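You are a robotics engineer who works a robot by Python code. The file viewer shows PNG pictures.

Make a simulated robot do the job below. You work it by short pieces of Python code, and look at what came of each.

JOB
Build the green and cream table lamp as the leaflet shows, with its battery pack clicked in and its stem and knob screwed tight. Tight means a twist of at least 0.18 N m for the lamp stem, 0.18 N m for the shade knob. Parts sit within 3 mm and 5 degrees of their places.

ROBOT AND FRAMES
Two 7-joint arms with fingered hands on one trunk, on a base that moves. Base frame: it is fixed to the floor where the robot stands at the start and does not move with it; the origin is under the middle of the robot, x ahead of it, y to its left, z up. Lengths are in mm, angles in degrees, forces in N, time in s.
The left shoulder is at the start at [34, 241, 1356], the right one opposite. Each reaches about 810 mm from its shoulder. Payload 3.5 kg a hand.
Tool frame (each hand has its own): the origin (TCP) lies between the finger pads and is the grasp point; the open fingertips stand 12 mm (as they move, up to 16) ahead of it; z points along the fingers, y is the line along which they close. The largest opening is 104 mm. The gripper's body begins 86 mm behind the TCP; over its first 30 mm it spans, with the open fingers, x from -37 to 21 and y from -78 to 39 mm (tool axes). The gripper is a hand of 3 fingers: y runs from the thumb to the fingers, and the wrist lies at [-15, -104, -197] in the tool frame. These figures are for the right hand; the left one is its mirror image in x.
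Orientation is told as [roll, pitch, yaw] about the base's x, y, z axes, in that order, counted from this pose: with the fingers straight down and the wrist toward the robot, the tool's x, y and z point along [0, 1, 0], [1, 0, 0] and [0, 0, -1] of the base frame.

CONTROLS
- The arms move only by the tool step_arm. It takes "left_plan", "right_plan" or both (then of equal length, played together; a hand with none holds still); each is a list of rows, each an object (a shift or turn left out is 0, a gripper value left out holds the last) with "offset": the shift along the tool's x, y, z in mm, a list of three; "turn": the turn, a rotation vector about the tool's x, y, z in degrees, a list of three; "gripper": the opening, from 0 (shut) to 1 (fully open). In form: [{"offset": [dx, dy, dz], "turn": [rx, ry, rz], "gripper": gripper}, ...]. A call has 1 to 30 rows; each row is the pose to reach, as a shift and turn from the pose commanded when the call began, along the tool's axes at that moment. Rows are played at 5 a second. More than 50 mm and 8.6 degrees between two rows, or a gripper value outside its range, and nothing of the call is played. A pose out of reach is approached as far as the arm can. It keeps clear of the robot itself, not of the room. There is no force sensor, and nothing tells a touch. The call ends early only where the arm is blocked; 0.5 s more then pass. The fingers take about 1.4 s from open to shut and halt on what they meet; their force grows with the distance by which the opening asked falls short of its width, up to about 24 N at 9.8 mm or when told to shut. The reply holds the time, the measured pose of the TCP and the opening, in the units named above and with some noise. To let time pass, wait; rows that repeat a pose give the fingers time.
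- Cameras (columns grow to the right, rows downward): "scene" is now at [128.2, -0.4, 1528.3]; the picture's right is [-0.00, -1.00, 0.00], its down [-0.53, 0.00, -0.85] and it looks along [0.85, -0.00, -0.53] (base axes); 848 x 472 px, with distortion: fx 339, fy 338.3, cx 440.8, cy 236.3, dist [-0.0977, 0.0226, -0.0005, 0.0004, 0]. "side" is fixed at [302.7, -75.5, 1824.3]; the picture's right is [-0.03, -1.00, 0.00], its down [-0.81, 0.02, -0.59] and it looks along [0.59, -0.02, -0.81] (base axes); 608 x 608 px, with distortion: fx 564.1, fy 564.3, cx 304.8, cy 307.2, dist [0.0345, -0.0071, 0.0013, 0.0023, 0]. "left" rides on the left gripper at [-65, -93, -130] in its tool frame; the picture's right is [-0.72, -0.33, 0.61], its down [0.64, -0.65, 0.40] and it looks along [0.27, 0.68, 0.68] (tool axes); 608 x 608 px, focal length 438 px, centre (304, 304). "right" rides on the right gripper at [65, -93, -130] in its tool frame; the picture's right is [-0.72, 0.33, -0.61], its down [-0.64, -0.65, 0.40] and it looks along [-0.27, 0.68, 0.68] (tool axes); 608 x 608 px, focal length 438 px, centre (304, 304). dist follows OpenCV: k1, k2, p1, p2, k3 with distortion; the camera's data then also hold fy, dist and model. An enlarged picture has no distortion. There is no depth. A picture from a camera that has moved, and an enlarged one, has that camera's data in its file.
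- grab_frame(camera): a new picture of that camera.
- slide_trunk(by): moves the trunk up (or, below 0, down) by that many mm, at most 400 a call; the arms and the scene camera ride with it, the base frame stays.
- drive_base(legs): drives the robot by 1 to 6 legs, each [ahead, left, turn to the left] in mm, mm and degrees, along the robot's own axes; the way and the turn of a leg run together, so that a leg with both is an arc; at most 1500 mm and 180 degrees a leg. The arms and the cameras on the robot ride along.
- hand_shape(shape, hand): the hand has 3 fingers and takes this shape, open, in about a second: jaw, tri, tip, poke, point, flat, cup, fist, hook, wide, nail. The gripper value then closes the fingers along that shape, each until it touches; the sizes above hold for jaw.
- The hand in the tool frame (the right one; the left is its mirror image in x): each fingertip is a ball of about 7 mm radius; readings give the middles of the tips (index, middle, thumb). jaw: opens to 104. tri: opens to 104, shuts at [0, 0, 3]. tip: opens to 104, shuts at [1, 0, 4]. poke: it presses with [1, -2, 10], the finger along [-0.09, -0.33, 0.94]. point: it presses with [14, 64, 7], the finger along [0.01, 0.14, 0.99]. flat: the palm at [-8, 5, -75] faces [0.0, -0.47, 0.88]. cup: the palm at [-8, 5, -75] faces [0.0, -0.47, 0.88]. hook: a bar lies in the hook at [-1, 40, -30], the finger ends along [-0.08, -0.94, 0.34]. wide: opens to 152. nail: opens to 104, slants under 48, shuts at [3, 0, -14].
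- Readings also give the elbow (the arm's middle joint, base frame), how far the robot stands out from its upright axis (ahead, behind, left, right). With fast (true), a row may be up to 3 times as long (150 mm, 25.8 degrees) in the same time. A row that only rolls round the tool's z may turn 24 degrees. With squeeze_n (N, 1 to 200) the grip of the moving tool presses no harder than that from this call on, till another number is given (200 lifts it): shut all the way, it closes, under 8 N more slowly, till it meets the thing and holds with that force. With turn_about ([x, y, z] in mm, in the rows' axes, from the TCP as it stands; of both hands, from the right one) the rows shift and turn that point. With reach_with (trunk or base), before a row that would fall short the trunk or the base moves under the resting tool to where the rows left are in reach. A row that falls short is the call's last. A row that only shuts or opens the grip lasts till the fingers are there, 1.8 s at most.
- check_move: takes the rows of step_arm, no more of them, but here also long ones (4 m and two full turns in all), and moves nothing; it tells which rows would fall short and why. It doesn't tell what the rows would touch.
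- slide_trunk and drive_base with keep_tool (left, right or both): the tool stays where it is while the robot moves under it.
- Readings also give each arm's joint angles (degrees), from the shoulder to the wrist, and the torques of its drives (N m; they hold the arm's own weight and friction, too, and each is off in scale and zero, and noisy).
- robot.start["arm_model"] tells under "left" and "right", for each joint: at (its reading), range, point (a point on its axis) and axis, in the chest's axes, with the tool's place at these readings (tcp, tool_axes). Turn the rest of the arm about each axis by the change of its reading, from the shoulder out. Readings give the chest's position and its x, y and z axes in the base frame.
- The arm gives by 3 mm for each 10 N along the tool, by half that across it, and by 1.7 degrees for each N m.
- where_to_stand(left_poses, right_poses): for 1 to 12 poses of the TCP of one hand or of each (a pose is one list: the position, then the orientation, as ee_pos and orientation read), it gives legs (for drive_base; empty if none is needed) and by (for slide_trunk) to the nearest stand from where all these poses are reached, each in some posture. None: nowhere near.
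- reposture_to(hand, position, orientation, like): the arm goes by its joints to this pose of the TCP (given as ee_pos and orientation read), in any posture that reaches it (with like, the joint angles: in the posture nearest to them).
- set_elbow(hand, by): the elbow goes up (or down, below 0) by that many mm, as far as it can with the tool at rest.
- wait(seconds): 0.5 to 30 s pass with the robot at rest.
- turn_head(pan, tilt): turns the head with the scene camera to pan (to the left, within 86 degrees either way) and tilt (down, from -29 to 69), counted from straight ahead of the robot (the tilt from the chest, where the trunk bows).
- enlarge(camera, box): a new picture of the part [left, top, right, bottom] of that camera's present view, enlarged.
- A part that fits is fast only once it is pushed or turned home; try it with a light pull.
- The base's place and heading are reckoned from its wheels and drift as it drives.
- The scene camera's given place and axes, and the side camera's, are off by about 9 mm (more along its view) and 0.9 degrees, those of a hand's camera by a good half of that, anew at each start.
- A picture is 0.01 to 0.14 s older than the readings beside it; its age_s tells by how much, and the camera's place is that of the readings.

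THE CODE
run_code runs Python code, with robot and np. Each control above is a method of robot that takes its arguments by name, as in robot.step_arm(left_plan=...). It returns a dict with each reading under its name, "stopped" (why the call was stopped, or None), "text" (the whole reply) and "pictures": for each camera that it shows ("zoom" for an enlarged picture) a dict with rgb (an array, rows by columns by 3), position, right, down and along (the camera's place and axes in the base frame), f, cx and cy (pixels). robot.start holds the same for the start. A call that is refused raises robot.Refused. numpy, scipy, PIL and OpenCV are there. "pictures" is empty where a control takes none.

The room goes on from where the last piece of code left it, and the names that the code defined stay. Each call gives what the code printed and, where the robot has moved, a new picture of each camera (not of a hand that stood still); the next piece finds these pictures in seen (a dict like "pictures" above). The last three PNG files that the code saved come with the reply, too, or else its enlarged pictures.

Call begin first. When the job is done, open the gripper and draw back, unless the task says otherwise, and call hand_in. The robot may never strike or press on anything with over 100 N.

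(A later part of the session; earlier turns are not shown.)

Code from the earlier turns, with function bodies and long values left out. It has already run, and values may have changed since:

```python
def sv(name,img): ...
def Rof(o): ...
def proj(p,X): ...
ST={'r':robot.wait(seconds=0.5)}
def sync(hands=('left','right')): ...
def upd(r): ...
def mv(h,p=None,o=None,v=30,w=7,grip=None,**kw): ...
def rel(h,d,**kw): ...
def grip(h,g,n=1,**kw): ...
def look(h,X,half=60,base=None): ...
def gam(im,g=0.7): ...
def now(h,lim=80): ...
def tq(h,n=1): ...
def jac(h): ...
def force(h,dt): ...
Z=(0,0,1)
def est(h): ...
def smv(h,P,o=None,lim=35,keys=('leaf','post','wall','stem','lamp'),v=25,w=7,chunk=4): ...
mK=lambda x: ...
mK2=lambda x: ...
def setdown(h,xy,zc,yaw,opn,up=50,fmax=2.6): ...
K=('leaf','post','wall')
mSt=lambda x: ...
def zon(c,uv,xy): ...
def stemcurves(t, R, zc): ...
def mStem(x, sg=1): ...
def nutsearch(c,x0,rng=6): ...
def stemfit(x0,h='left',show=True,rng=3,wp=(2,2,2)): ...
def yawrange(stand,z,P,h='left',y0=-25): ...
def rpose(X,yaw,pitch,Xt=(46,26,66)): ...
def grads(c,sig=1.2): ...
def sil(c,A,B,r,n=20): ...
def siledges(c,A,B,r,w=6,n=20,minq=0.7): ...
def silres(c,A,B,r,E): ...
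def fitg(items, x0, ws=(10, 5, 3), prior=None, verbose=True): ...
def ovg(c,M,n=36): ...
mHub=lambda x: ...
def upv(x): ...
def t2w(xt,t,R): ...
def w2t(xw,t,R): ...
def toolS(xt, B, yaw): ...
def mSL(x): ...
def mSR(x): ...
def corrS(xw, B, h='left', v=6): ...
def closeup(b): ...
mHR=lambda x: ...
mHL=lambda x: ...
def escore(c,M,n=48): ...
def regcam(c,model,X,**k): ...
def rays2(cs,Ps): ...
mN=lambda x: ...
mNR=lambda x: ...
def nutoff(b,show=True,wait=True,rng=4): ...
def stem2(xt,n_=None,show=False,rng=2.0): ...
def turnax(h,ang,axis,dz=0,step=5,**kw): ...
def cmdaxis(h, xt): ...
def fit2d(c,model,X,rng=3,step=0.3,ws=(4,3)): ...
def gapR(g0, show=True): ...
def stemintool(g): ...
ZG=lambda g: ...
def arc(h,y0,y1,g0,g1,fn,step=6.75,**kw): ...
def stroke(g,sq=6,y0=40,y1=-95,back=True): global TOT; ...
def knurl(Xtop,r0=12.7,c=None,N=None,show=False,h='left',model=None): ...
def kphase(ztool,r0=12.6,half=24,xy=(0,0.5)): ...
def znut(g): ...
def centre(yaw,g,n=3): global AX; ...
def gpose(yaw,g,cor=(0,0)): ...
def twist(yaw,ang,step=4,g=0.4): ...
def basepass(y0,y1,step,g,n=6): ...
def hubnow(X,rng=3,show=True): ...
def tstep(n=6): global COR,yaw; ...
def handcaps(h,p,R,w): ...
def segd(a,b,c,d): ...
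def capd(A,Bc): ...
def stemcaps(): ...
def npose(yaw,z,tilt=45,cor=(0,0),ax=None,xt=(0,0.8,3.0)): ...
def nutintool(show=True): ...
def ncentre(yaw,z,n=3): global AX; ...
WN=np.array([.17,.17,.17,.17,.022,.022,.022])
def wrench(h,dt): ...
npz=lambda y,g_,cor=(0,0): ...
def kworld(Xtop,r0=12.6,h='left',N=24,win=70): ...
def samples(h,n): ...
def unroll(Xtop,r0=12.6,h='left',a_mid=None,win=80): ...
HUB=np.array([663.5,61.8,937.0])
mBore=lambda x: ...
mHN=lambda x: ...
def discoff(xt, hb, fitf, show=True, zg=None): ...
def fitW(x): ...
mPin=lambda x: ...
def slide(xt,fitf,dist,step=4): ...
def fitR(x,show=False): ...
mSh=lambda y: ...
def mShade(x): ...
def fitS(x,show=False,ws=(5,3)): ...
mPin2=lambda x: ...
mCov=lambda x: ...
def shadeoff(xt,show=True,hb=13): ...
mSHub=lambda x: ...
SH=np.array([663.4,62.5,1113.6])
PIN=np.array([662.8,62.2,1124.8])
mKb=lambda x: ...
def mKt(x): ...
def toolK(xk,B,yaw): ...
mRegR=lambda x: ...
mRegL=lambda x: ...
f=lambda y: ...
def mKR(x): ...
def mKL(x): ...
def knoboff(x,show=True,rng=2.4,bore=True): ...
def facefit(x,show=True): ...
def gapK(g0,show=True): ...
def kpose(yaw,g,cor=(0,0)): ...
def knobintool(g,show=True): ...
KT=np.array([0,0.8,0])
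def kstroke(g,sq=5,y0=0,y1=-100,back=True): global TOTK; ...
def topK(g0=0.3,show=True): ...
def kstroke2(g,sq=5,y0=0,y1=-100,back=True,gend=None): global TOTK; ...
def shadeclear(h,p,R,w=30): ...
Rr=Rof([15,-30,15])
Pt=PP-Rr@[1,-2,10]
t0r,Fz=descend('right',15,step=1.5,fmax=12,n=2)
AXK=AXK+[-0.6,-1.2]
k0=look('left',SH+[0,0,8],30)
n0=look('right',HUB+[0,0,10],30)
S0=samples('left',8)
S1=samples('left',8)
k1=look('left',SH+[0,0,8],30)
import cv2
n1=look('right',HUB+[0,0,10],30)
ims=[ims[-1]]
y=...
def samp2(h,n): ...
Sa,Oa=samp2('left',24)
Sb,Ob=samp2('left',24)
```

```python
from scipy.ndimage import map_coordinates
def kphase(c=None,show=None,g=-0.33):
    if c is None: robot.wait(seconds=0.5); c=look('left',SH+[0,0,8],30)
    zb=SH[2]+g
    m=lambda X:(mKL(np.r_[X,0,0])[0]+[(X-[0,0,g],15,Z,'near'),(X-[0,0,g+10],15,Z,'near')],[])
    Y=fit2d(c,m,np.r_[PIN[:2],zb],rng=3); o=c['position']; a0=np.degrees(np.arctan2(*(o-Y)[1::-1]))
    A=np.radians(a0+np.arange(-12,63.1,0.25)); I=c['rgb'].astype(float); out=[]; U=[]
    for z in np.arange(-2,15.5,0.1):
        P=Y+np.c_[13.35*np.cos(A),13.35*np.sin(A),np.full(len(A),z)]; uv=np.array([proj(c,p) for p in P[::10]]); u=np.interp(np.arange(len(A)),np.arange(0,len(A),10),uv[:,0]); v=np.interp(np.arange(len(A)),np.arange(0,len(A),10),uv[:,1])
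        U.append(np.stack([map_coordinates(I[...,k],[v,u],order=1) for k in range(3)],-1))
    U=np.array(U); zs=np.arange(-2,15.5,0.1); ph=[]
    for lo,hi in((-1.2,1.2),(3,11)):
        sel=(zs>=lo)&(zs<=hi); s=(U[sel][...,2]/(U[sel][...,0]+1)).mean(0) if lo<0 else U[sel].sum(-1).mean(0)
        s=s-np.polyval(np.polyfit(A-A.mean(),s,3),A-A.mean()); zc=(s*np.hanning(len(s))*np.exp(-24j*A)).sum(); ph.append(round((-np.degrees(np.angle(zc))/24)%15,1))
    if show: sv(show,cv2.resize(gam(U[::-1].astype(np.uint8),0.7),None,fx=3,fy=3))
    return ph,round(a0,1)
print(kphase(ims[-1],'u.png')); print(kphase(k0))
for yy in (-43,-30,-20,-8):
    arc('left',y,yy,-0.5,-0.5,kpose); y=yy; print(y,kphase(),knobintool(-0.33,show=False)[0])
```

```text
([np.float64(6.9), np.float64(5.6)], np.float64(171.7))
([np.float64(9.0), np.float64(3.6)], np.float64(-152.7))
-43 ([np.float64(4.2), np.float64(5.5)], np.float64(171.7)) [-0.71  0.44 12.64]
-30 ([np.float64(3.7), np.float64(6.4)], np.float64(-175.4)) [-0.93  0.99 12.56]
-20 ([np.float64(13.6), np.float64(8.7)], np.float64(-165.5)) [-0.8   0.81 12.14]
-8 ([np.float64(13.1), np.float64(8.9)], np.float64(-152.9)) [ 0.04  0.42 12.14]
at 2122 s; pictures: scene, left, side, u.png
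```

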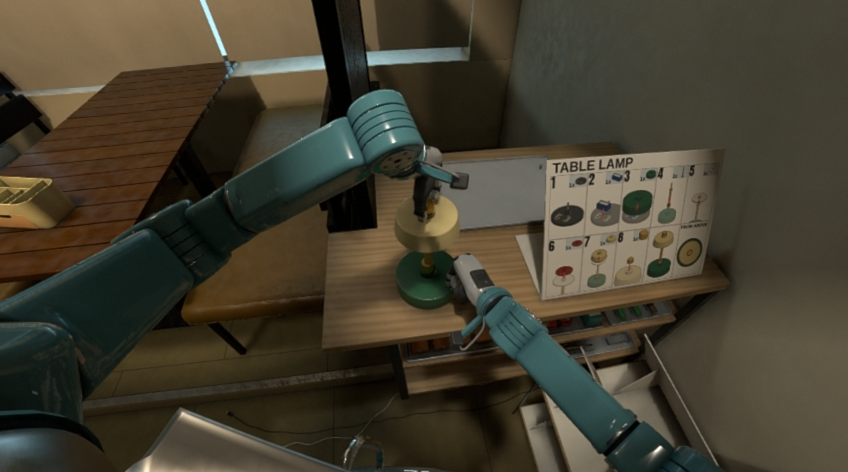

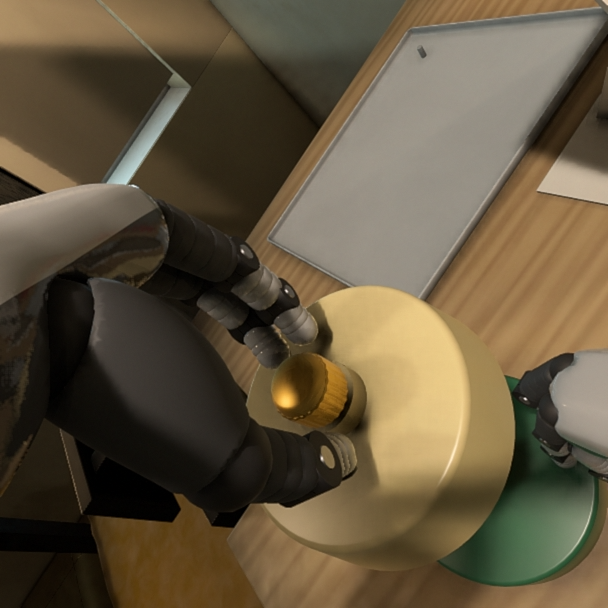

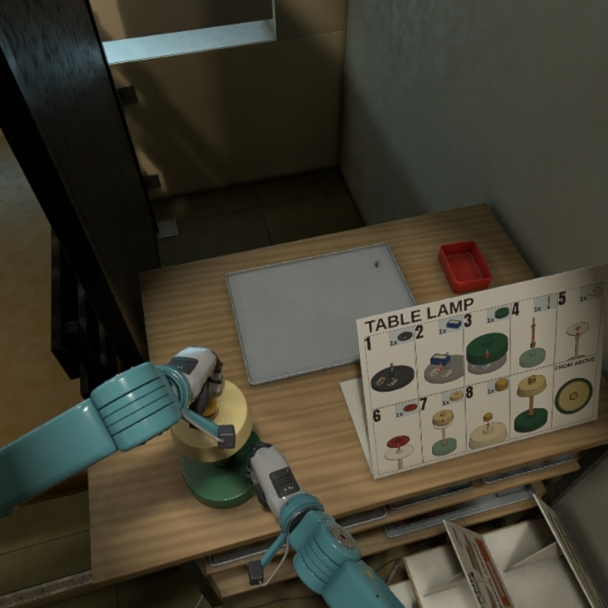

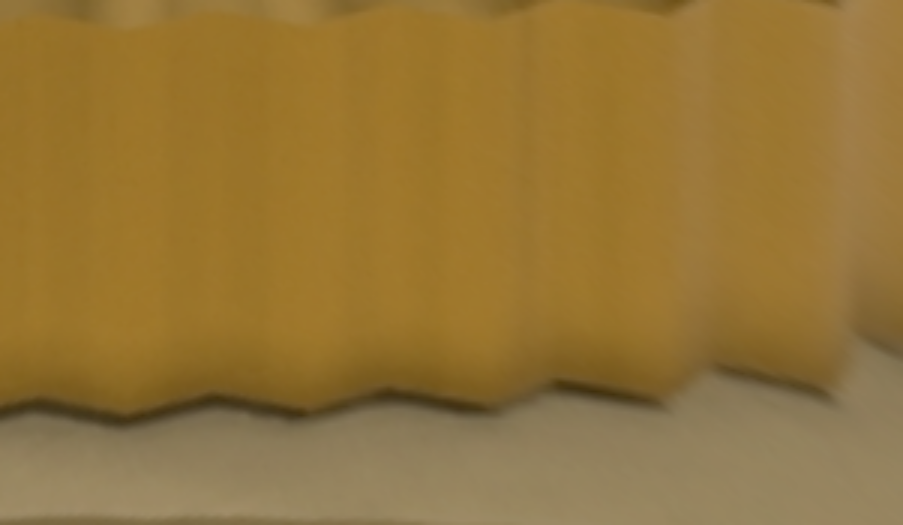

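```python
from scipy.ndimage import gaussian_filter
def projn(c,P):
    d=P-c['position']; z=d@c['along']; return c['cx']+c['f']*(d@c['right'])/z, c['cy']+c['f']*(d@c['down'])/z
def kphase(c=None,show=None,g=-0.33,lo=5,hi=50):
    if c is None: robot.wait(seconds=0.5); c=look('left',SH+[0,0,8],30)
    zb=SH[2]+g
    m=lambda X:(mKL(np.r_[X,0,0])[0]+[(X-[0,0,g],15,Z,'near'),(X-[0,0,g+10],15,Z,'near')],[])
    Y=fit2d(c,m,np.r_[PIN[:2],zb],rng=3); o=c['position']; a0=np.degrees(np.arctan2(*(o-Y)[1::-1]))
    A=np.radians(a0+np.arange(lo,hi,0.25)); I=c['rgb'].astype(float); U=[]; zs=np.arange(-2,4,0.05)
    for z in zs:
        u,v=projn(c,Y+np.c_[13.35*np.cos(A),13.35*np.sin(A),np.full(len(A),z)])
        U.append(np.stack([map_coordinates(I[...,k],[v,u],order=1) for k in range(3)],-1))
    U=np.array(U); s=U[...,0]-U[...,2]; G=gaussian_filter(s,(2,2),order=(1,0)); e=zs[G.argmax(0)]
    a=A-A.mean(); M=np.c_[np.cos(24*A),np.sin(24*A),a*0+1,a,a*a]; co=np.linalg.lstsq(M,e,rcond=None)[0]
    if show: sv(show,cv2.resize(gam(U[::-1].astype(np.uint8),0.7),None,fx=3,fy=3))
    return round(float((np.degrees(np.arctan2(-co[1],-co[0]))/24)%15),1),round(float(np.hypot(co[0],co[1])),2),round(float((e-M@co).std()),2)
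print('k0',kphase(k0),'k1',kphase(k1,lo=20,hi=55),[kphase(i,lo=20,hi=55) for i in ims])
print('now',kphase(),kphase(lo=20,hi=55))
```

```text
k0 (1.9, 0.3, 0.05) k1 (2.6, 0.32, 0.09) [(0.9, 0.36, 0.13), (7.8, 0.37, 0.15), (1.7, 0.36, 0.13), (3.2, 0.34, 0.11), (3.4, 0.34, 0.14)]
now (6.5, 0.3, 0.07) (6.5, 0.33, 0.07)
at 2123 s; pictures: scene, side, 4278_zoom.png, 4281_zoom.png
```

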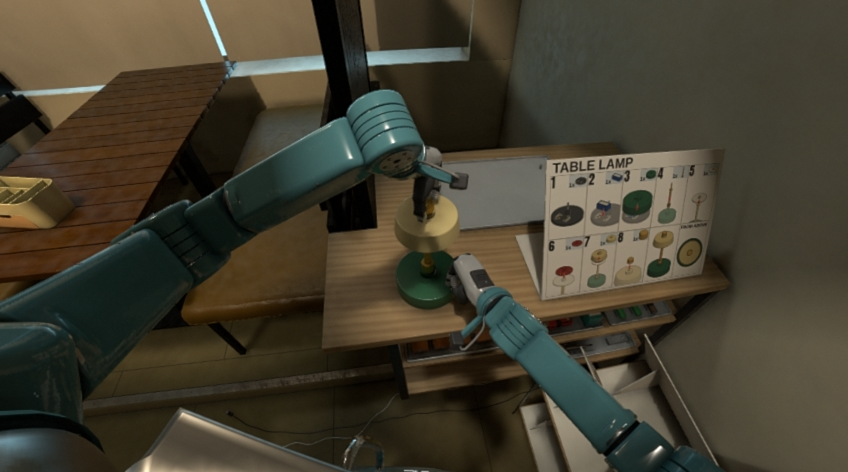

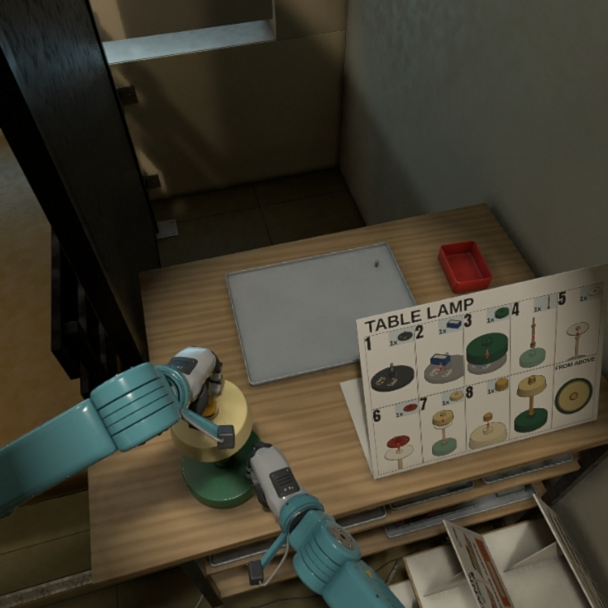

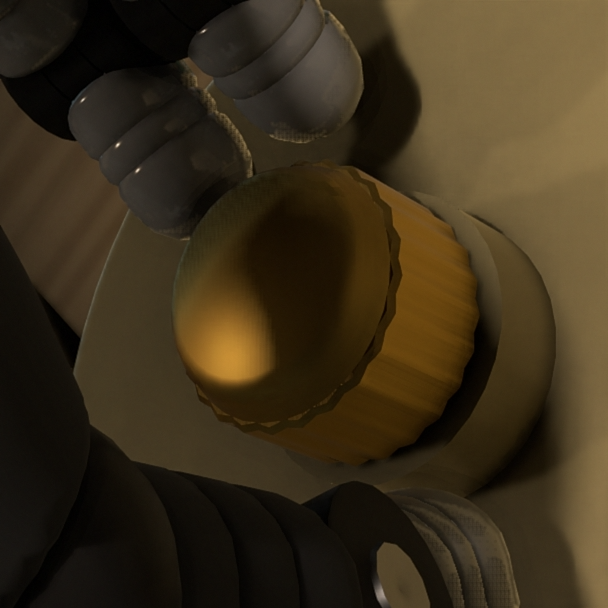

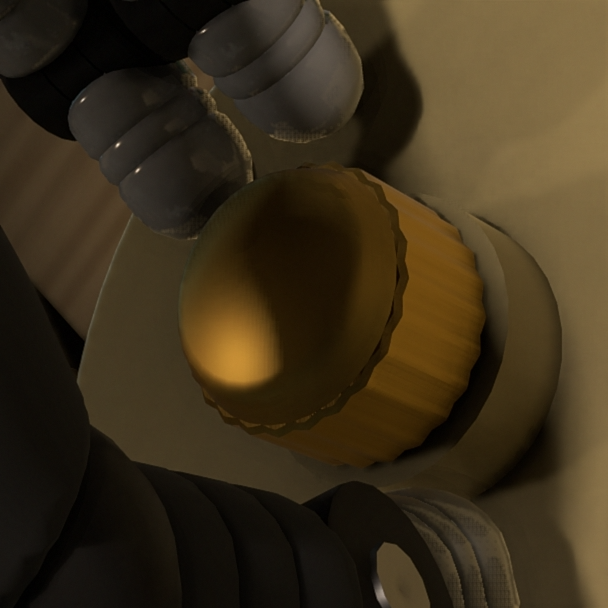

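```python
def nphase(c=None,show=None):
    if c is None: c=look('right',HUB+[0,0,10],30)
    f=lambda x:(mHR(x)[0]+mNR(x+[0,0,0.3])[0],mHR(x)[1]+mNR(x+[0,0,0.3])[1])
    Y=fit2d(c,f,HUB,rng=3,step=0.4); o=c['position']; a0=np.degrees(np.arctan2(*(o-Y)[1::-1]))
    A=np.radians(a0+np.arange(-45,45,0.25)); I=c['rgb'].astype(float); U=[]; zs=np.arange(-1,26,0.1)
    for z in zs:
        u,v=projn(c,Y+np.c_[13.3*np.cos(A),13.3*np.sin(A),np.full(len(A),z)])
        U.append(np.stack([map_coordinates(I[...,k],[v,u],order=1) for k in range(3)],-1))
    return np.array(U)[::-1]
sv('u.png',gam(np.hstack([nphase(n0),nphase(n1),nphase()]).astype(np.uint8),0.45))
def trace(ys,n=4,ph=True):
    global y
    out=[]
    for yy in ys:
        arc('left',y,yy,-0.5,-0.5,kpose,step=3); y=yy
        T,O=samp2('left',n); c=look('left',SH+[0,0,8],30)
        out.append(dict(y=yy,T=T.mean(0),O=O.mean(0),J=jac('left'),ph=kphase(c,lo=20,hi=55)[0],tips=ST['r']['left_fingertips'],c=c,n=look('right',HUB+[0,0,10],30)))
    return out
YS=[-8-3*i for i in range(0,11)]
arc('left',y,-4,-0.5,-0.5,kpose); y=-4
B=trace(YS)
print([b['ph'] for b in B]); print([round(b['O'][2]-b['y'],2) for b in B])
```

```text
[6.8, 6.1, 6.3, 6.0, 6.6, 5.9, 5.5, 5.8, 5.6, 5.6, 4.4]
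[np.float64(0.3), np.float64(-0.2), np.float64(0.3), np.float64(0.1), np.float64(0.1), np.float64(0.2), np.float64(0.2), np.float64(0.1), np.float64(0.1), np.float64(0.1), np.float64(0.1)]
at 2154 s; pictures: scene, left, side, u.png
```

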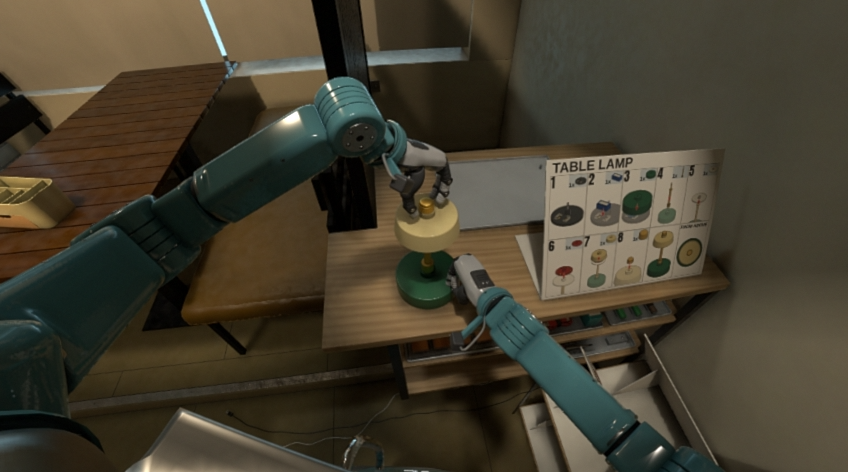

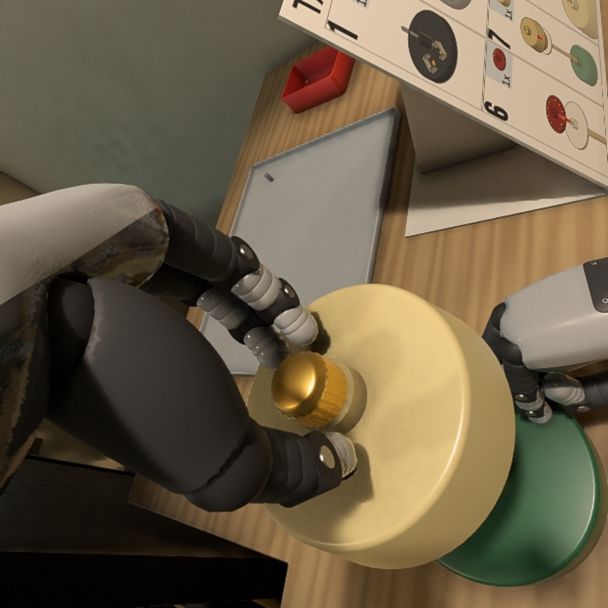

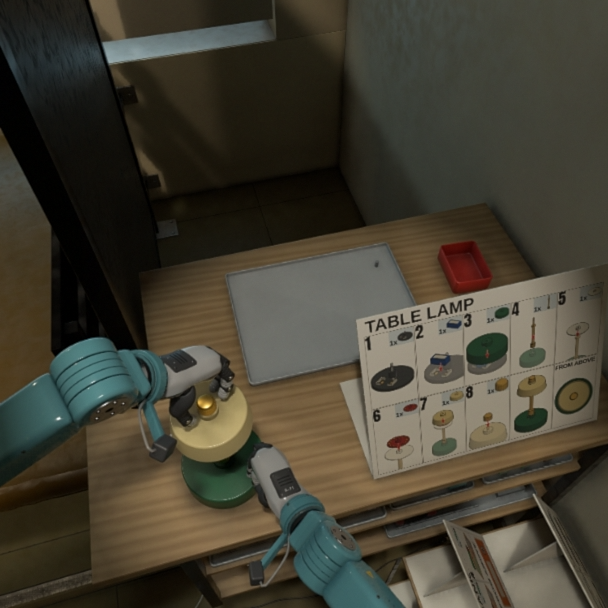

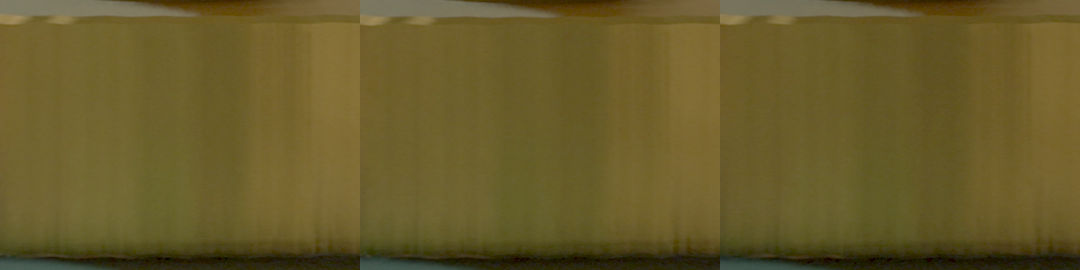

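```python
arc('left',y,-4,-0.5,-0.5,kpose); y=-4
arc('left',y,-8,-0.5,-0.5,kpose,step=3); y=-8
grip('left',0.0,n=2,squeeze_n=24)
def wr(J,dt): return np.linalg.lstsq(J.T/WN[:,None],dt/WN,rcond=None)[0]
A_=[]
for b in B:
    a=trace([b['y']])[0]; A_.append(a); w=wr(a['J'],a['T']-b['T'])
    print(a['y'],'ph',a['ph'],'(%.1f)'%b['ph'],'lag %.2f'%(a['O'][2]-b['O'][2]),np.round(w,2),a['tips'])
    if np.hypot(w[0],w[1])>9: print('side load'); break
sv('u.png',gam(np.hstack([nphase(a['n'])[:60] for a in A_[::3]]).astype(np.uint8),0.45))
```

```text
-8 ph 7.1 (6.8) lag -0.20 [-2.01  0.55  0.93  0.08  0.08  0.06] [[-9.5, 14.8, 3.7], [9.1, 14.9, 3.6], [0.8, -18.1, 2.5]]
-11 ph 5.9 (6.1) lag 0.60 [-2.83  0.08  1.15  0.12  0.06  0.06] [[-7.7, 15.1, 4.3], [9.1, 14.9, 3.6], [-1.6, -17.4, 2.4]]
-14 ph 5.2 (6.3) lag 0.00 [-2.21  0.49  0.68  0.02  0.1  -0.1 ] [[-9.9, 14.4, 3.3], [8.4, 15.2, 4.4], [-1.6, -17.4, 2.4]]
-17 ph 4.7 (6.0) lag 0.30 [-3.03  0.57  0.9   0.06 -0.06 -0.09] [[-10.0, 13.4, 4.1], [8.5, 13.6, 4.9], [-0.3, -16.1, 1.5]]
-20 ph 2.1 (6.6) lag 0.30 [-2.38 -1.21  1.48 -0.07  0.14 -0.2 ] [[-8.4, 13.0, 5.0], [8.5, 13.6, 4.9], [-0.3, -16.1, 1.5]]
-23 ph 13.0 (5.9) lag 0.60 [-3.45 -0.23  0.5  -0.25  0.08 -0.28] [[-8.8, 12.5, 4.6], [8.0, 14.7, 3.6], [-0.9, -15.6, 2.8]]
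-26 ph 13.1 (5.5) lag 0.50 [-3.2  -0.57  0.6  -0.01  0.28 -0.24] [[-8.8, 12.5, 4.6], [8.0, 14.7, 3.6], [-0.9, -15.6, 2.8]]
-29 ph 11.5 (5.8) lag 0.50 [-3.92 -0.45  1.02 -0.01  0.13 -0.24] [[-8.8, 12.5, 4.6], [8.0, 14.7, 3.6], [-0.9, -15.6, 2.8]]
-32 ph 7.2 (5.6) lag 0.40 [-3.44 -0.84  1.55  0.06  0.19 -0.26] [[-8.4, 13.3, 4.1], [8.0, 14.7, 3.6], [-0.9, -15.6, 2.8]]
-35 ph 2.9 (5.6) lag 0.95 [-2.94 -0.08  1.36  0.02  0.27 -0.3 ] [[-10.8, 13.0, 5.0], [8.0, 14.7, 3.6], [0.1, -15.9, 2.9]]
-38 ph 2.4 (4.4) lag 0.40 [-3.68  0.47  1.63  0.1   0.21 -0.24] [[-10.8, 13.0, 5.0], [8.0, 14.7, 3.6], [-1.1, -15.8, 3.1]]
at 2188 s; pictures: scene, left, side, u.png
```

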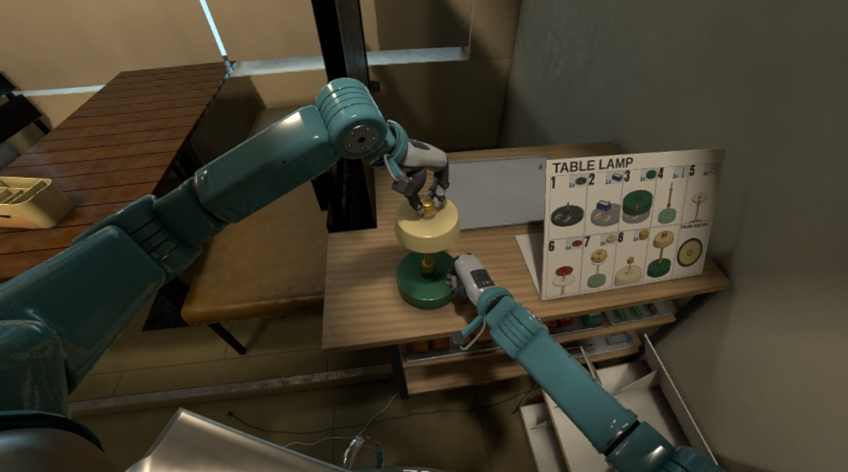

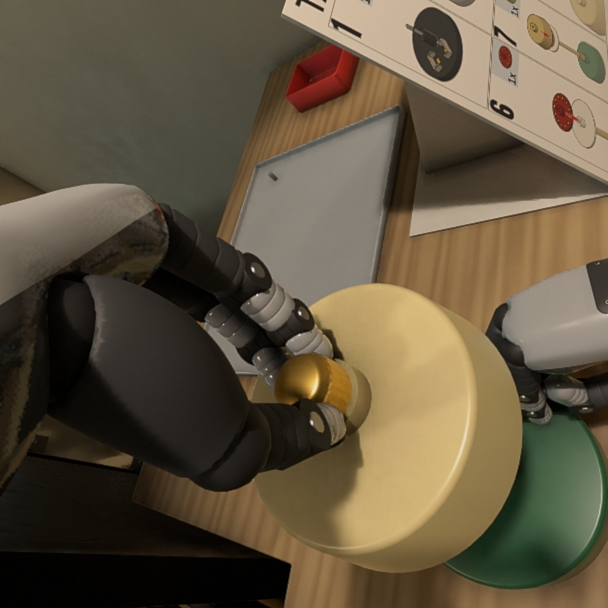

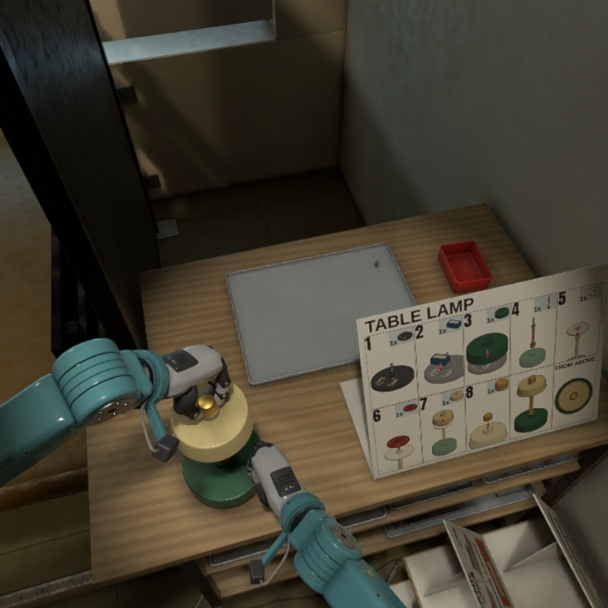

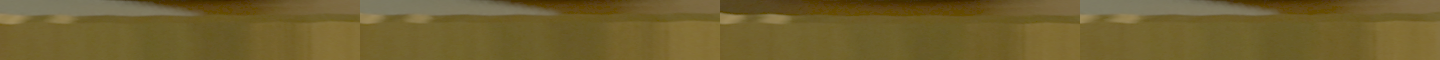

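```python
Sa,Oa=samp2('left',20); pa=kphase(lo=20,hi=55)
grip('left',0.38); robot.wait(seconds=0.5)
Sb,Ob=samp2('left',20); pb=kphase(lo=20,hi=55)
print('held',np.round(wrench('left',Sa.mean(0)-Sb.mean(0)),3),'ori',Oa.mean(0)-Ob.mean(0),pa,pb)
print([round(wrench('left',Sa[k:k+5].mean(0)-Sb.mean(0))[5],2) for k in range(0,20,5)], np.round(Sa.mean(0)-Sb.mean(0),3))
print(knobintool(-0.33))
Us=[nphase(a['n'])[:40] for a in A_]+[nphase()[:40]]
sv('u.png',cv2.resize(gam(np.vstack(Us).astype(np.uint8),0.45),None,fx=2.5,fy=1.8))
```

```text
held [-3.87  1.56  1.46 -0.01  0.08 -0.22] ori [ 0.08 -0.33  0.45] (2.4, 0.4, 0.2) (3.2, 0.36, 0.17)
[np.float64(-0.25), np.float64(-0.22), np.float64(-0.18), np.float64(-0.24)] [-0.4  -0.1  -0.39  0.86  0.68 -0.43 -0.14]
(array([-1.67, -0.66, 10.91]), array([ 659.18,   60.88, 1113.27]))
at 2212 s; pictures: scene, left, side, l1.png, u.png
```

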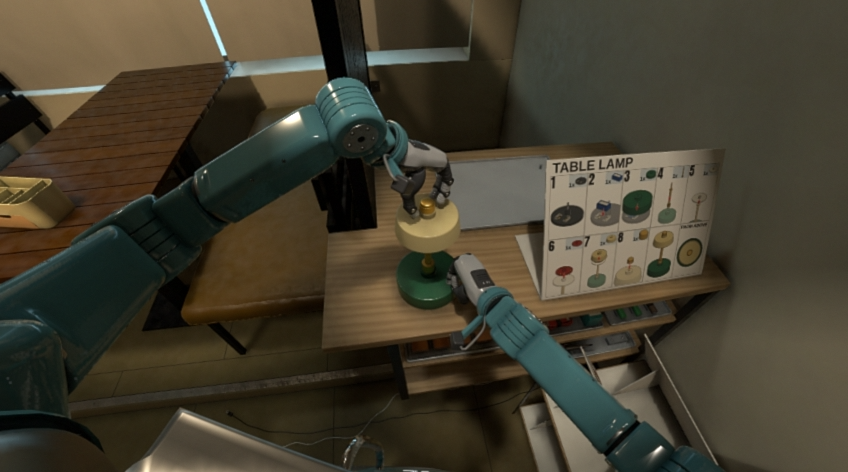

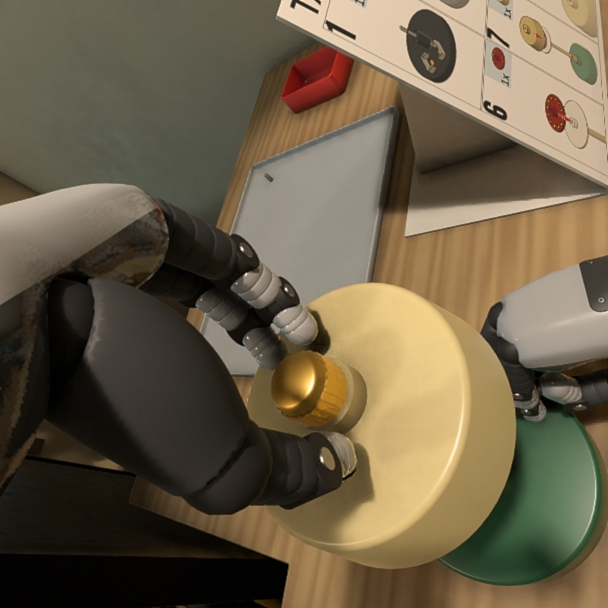

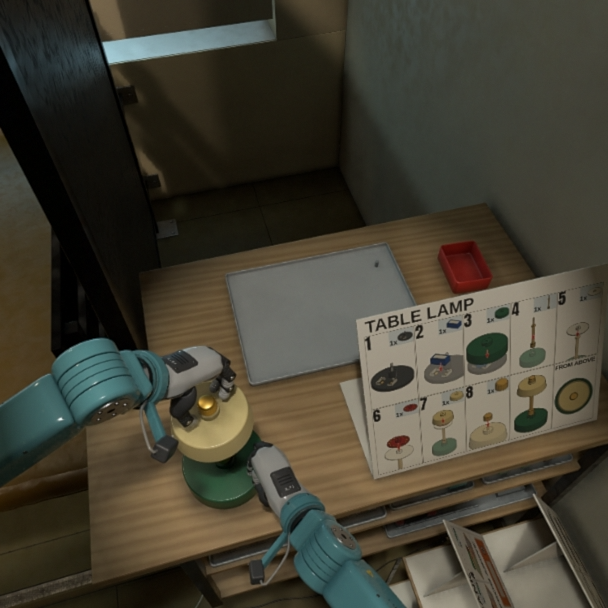

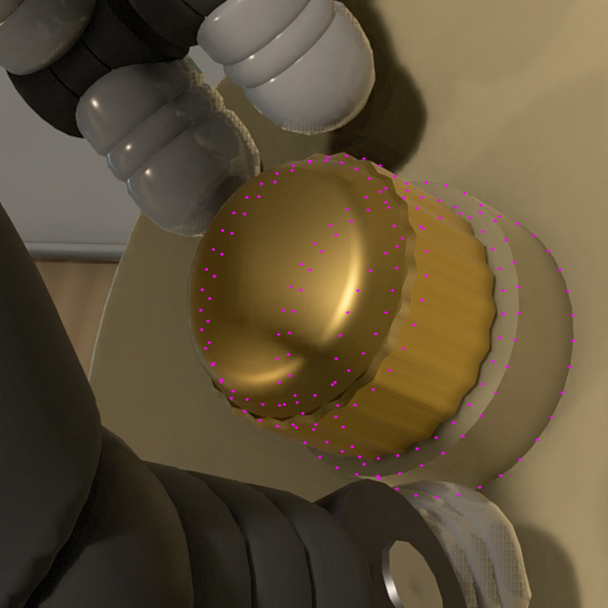

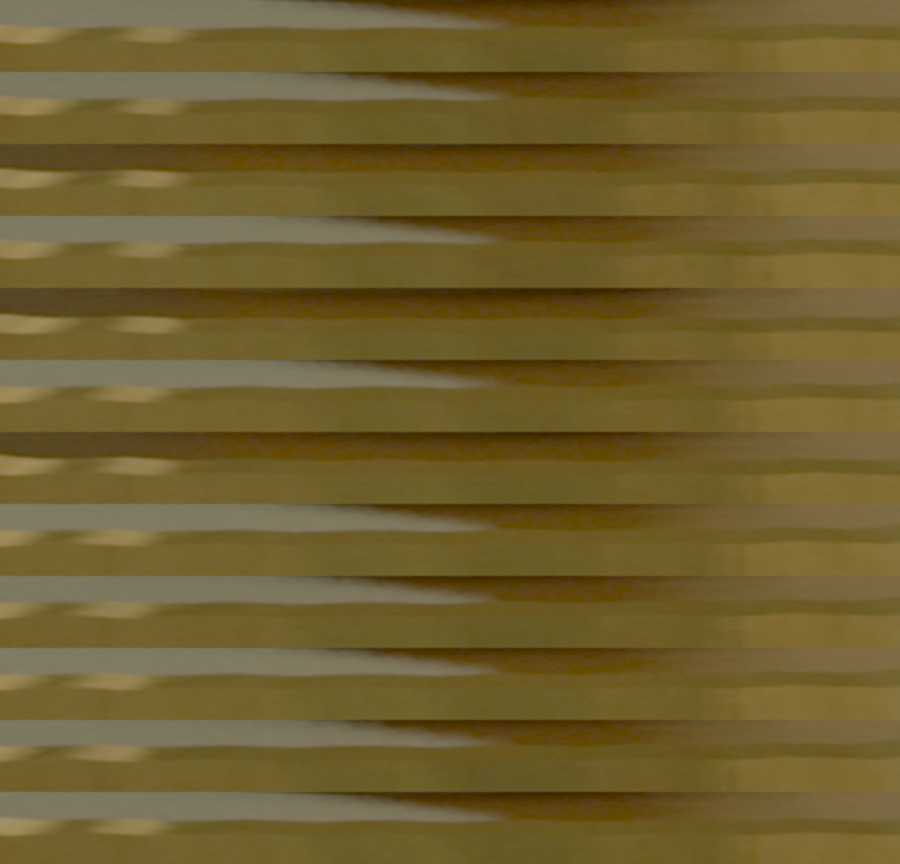

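```python
arc('left',y,-4,-0.5,-0.5,kpose); y=-4
arc('left',y,-8,-0.5,-0.5,kpose,step=3); y=-8
kt,Pk=knobintool(-0.33); print(kt,Pk,kphase(lo=20,hi=55)); print(force('right',tq('right',4)-t0r),est('right')[0])
```

```text
[-1.42  1.06 11.84] [ 661.35   59.76 1113.27] (5.2, 0.34, 0.08)
[-7.62 -3.8  -8.9 ] [643.23  11.97 931.56]
at 2217 s; pictures: scene, left, side, l1.png
```

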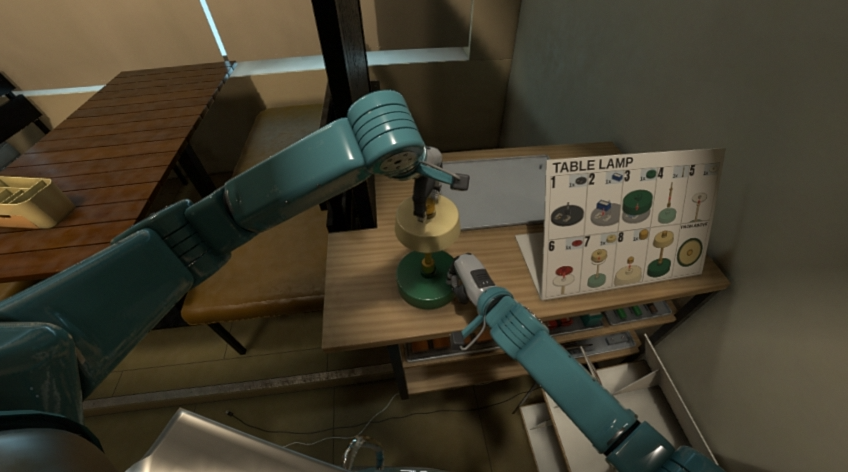

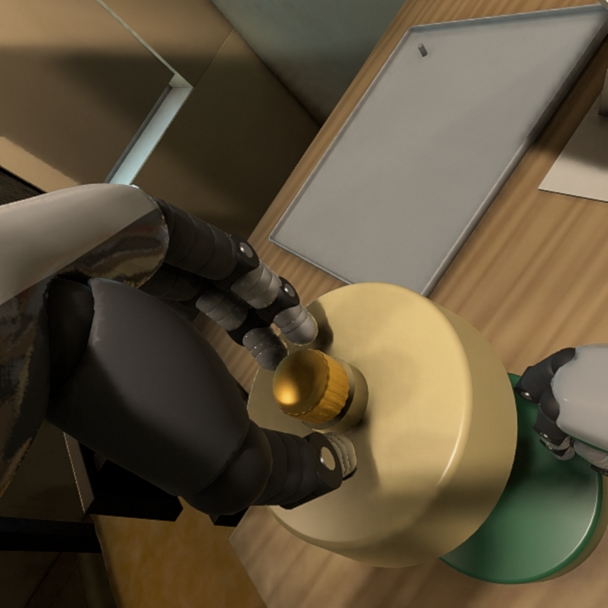

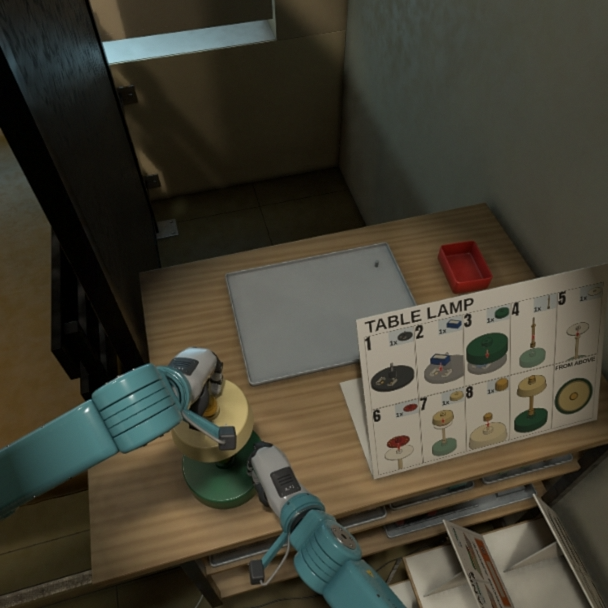

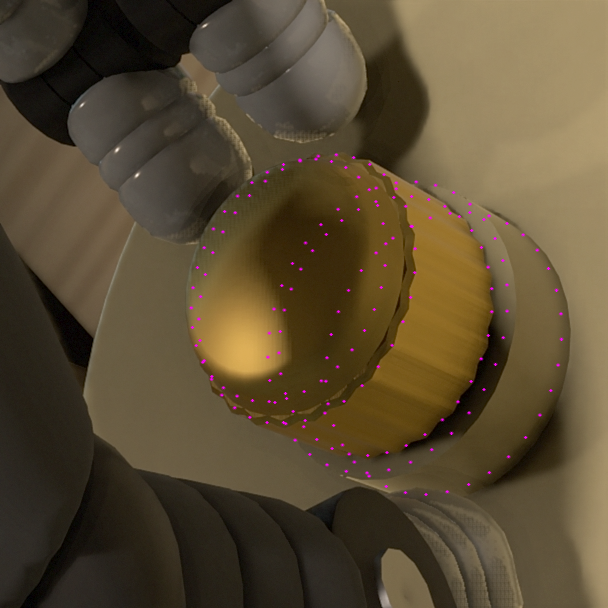

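```python
rel('right',[0,0,-1.5]); print(force('right',tq('right',4)-t0r),est('right')[0])
kt,Pk=knobintool(-0.33,show=False); d=Rof([0,0,y])@np.r_[kt[:2]-np.array(KT)[:2],0]; print(kt,d)
AXK=AXK+d[:2]+[0.4,0]; PIN=np.r_[PIN[:2]+[-0.5,-2.0],PIN[2]]; SH=np.r_[SH[:2]+[-0.5,-2.0],SH[2]]
arc('left',y,-4,-0.5,-0.5,kpose); y=-4
B=trace(YS,n=3); print([b['ph'] for b in B])
arc('left',y,-4,-0.5,-0.5,kpose); y=-4
arc('left',y,-8,-0.5,-0.5,kpose,step=3); y=-8
grip('left',0.0,n=2,squeeze_n=24)
A_=[]
for b in B:
    a=trace([b['y']])[0]; A_.append(a); w=wr(a['J'],a['T']-b['T'])
    print(a['y'],'ph',a['ph'],'(%.1f)'%b['ph'],'lag %.2f'%(a['O'][2]-b['O'][2]),np.round(w,2),a['tips'])
    if np.hypot(w[0],w[1])>6.5: print('side load'); break
Us=[nphase(a['n'])[:40] for a in A_]
sv('u.png',cv2.resize(gam(np.vstack(Us).astype(np.uint8),0.45),None,fx=2.5,fy=1.8))
```

```text
[ -7.93  -3.39 -10.99] [642.67  12.56 931.92]
[-1.67  1.54 11.86] [ 0.5  -1.75  0.  ]
[6.0, 5.1, 5.2, 5.2, 4.8, 5.2, 5.1, 4.5, 4.4, 5.0, 5.0]
-8 ph 3.2 (6.0) lag -0.17 [-0.35  1.1   0.62 -0.26 -0.12 -0.11] [[-8.4, 15.6, 4.5], [9.0, 15.9, 4.6], [-1.2, -17.3, 2.0]]
-11 ph 4.3 (5.1) lag 0.20 [ 0.2  -1.47  1.94  0.08 -0.03 -0.01] [[-9.0, 16.8, 3.8], [9.6, 15.9, 3.0], [-1.2, -17.3, 2.0]]
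-14 ph 3.1 (5.2) lag 0.30 [ 0.75 -1.01  1.49 -0.06 -0.07 -0.15] [[-9.0, 16.8, 3.8], [9.7, 15.7, 3.1], [-1.2, -17.0, 3.0]]
-17 ph 1.1 (5.2) lag 0.28 [ 2.34 -0.32  1.94  0.11  0.38 -0.21] [[-9.2, 14.2, 3.1], [8.7, 16.2, 3.2], [-1.2, -17.0, 3.0]]
-20 ph 1.8 (4.8) lag -0.02 [ 1.83  0.8   0.27  0.06 -0.17 -0.13] [[-8.8, 13.8, 3.0], [8.7, 16.2, 3.2], [-1.2, -17.0, 3.0]]
-23 ph 1.4 (5.2) lag 0.17 [ 1.61  2.34  1.18  0.05  0.03 -0.2 ] [[-8.8, 13.8, 3.0], [9.2, 15.8, 4.0], [-1.2, -17.0, 3.0]]
-26 ph 15.0 (5.1) lag 0.30 [ 3.42  2.58  1.73 -0.14  0.16 -0.41] [[-8.8, 13.8, 3.0], [8.8, 16.2, 4.1], [-1.2, -17.0, 3.0]]
-29 ph 12.9 (4.5) lag 0.20 [ 3.48  3.38  1.5  -0.05  0.13 -0.39] [[-8.8, 13.8, 3.0], [8.8, 16.2, 4.1], [-1.2, -17.0, 3.0]]
-32 ph 10.6 (4.4) lag 0.30 [ 3.06  1.96 -0.06 -0.11 -0.09 -0.35] [[-8.8, 13.8, 3.0], [8.8, 16.2, 4.1], [-1.2, -17.0, 3.0]]
-35 ph 12.4 (5.0) lag -0.11 [ 2.13  0.61 -0.27 -0.01  0.35 -0.36] [[-8.4, 14.9, 3.9], [8.8, 16.2, 4.1], [2.6, -16.9, 2.1]]
-38 ph 13.0 (5.0) lag -0.13 [-2.14 -0.92 -1.25 -0.25 -0.18 -0.01] [[-7.5, 15.5, 3.3], [9.4, 15.2, 2.8], [1.1, -16.8, 1.6]]
at 2278 s; pictures: scene, left, side, u.png
```

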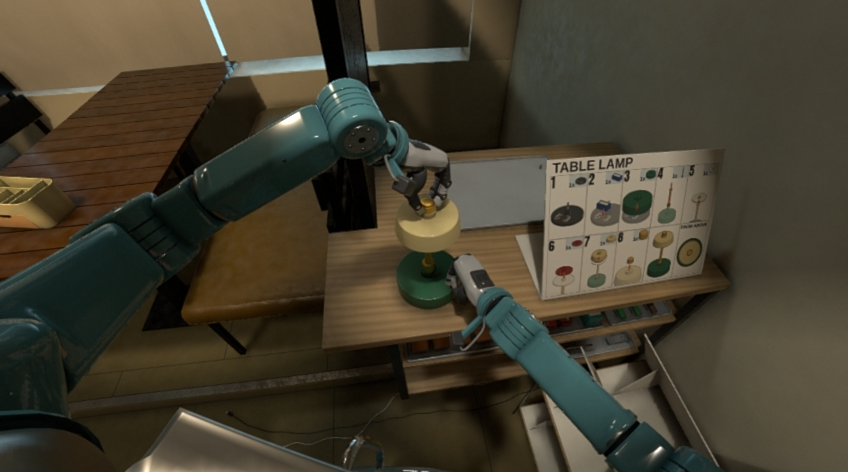

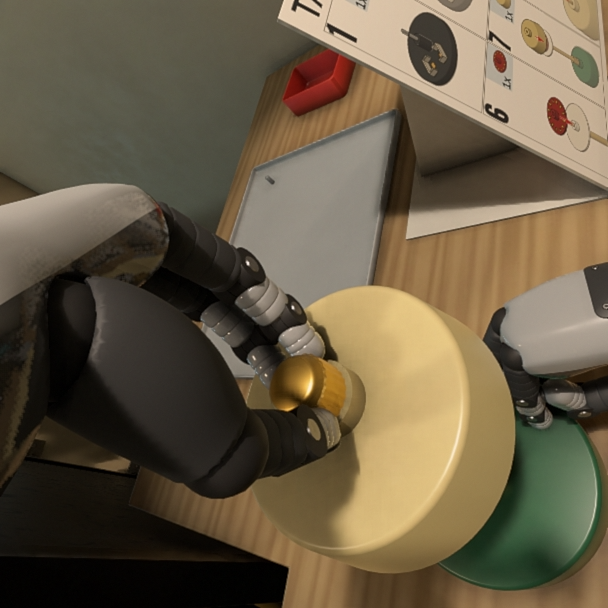

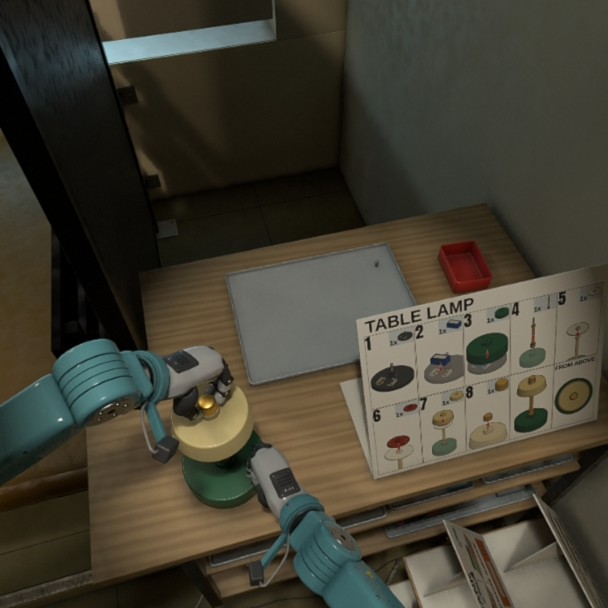

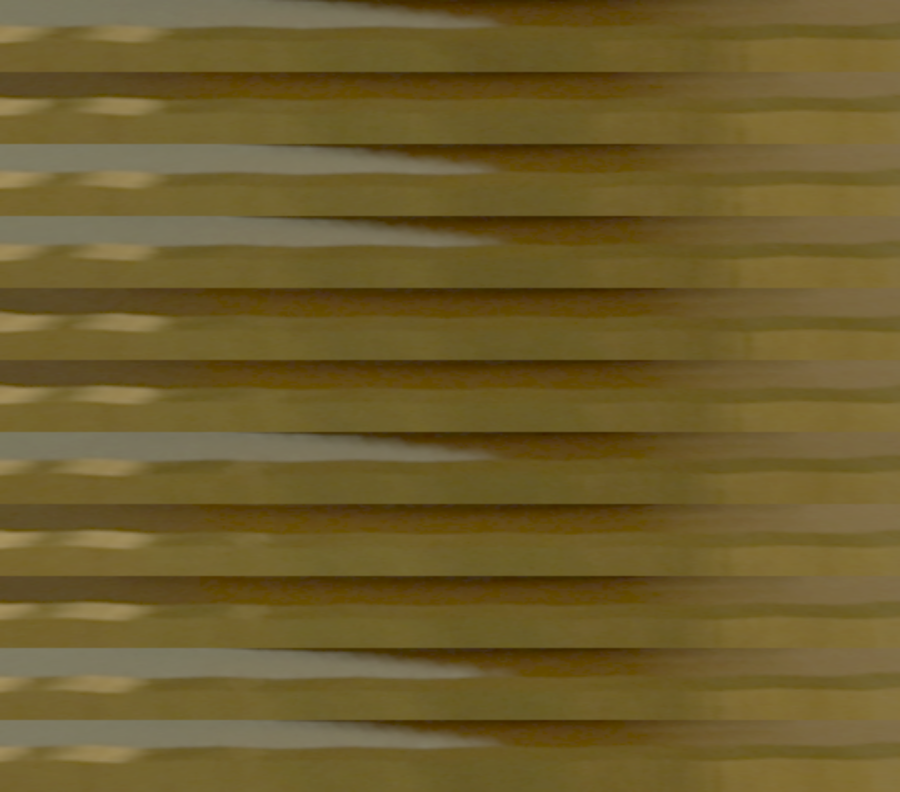

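```python
grip('left',0.45); robot.wait(seconds=0.5); print(kphase(lo=20,hi=55),knobintool(-0.33,show=False))
mv('left',*kpose(y,25),v=6); mv('left',*kpose(y,60),v=12)
for i in range(6): rel('right',[0,0,1.5])
rel('right',[0,0,6])
print(est('right')[0],force('right',tq('right',3)-t0r))
smv('right',Pt+[-25,-25,22],Rr,keys=K); sync()
print(now('left'),now('right'))
```

```text
(11.7, 0.35, 0.15) (array([-0.06, -1.44, 10.94]), array([ 660.31,   59.93, 1113.27]))
[640.2   10.82 936.09] [0.23 0.18 0.09]
{} {'table': (78, 'fing'), 'lamp': (77, 'fing'), 'stem': (26, 'fing')}
at 2289 s; pictures: scene, right, left, side, 4760_zoom.png, 4763_zoom.png
```

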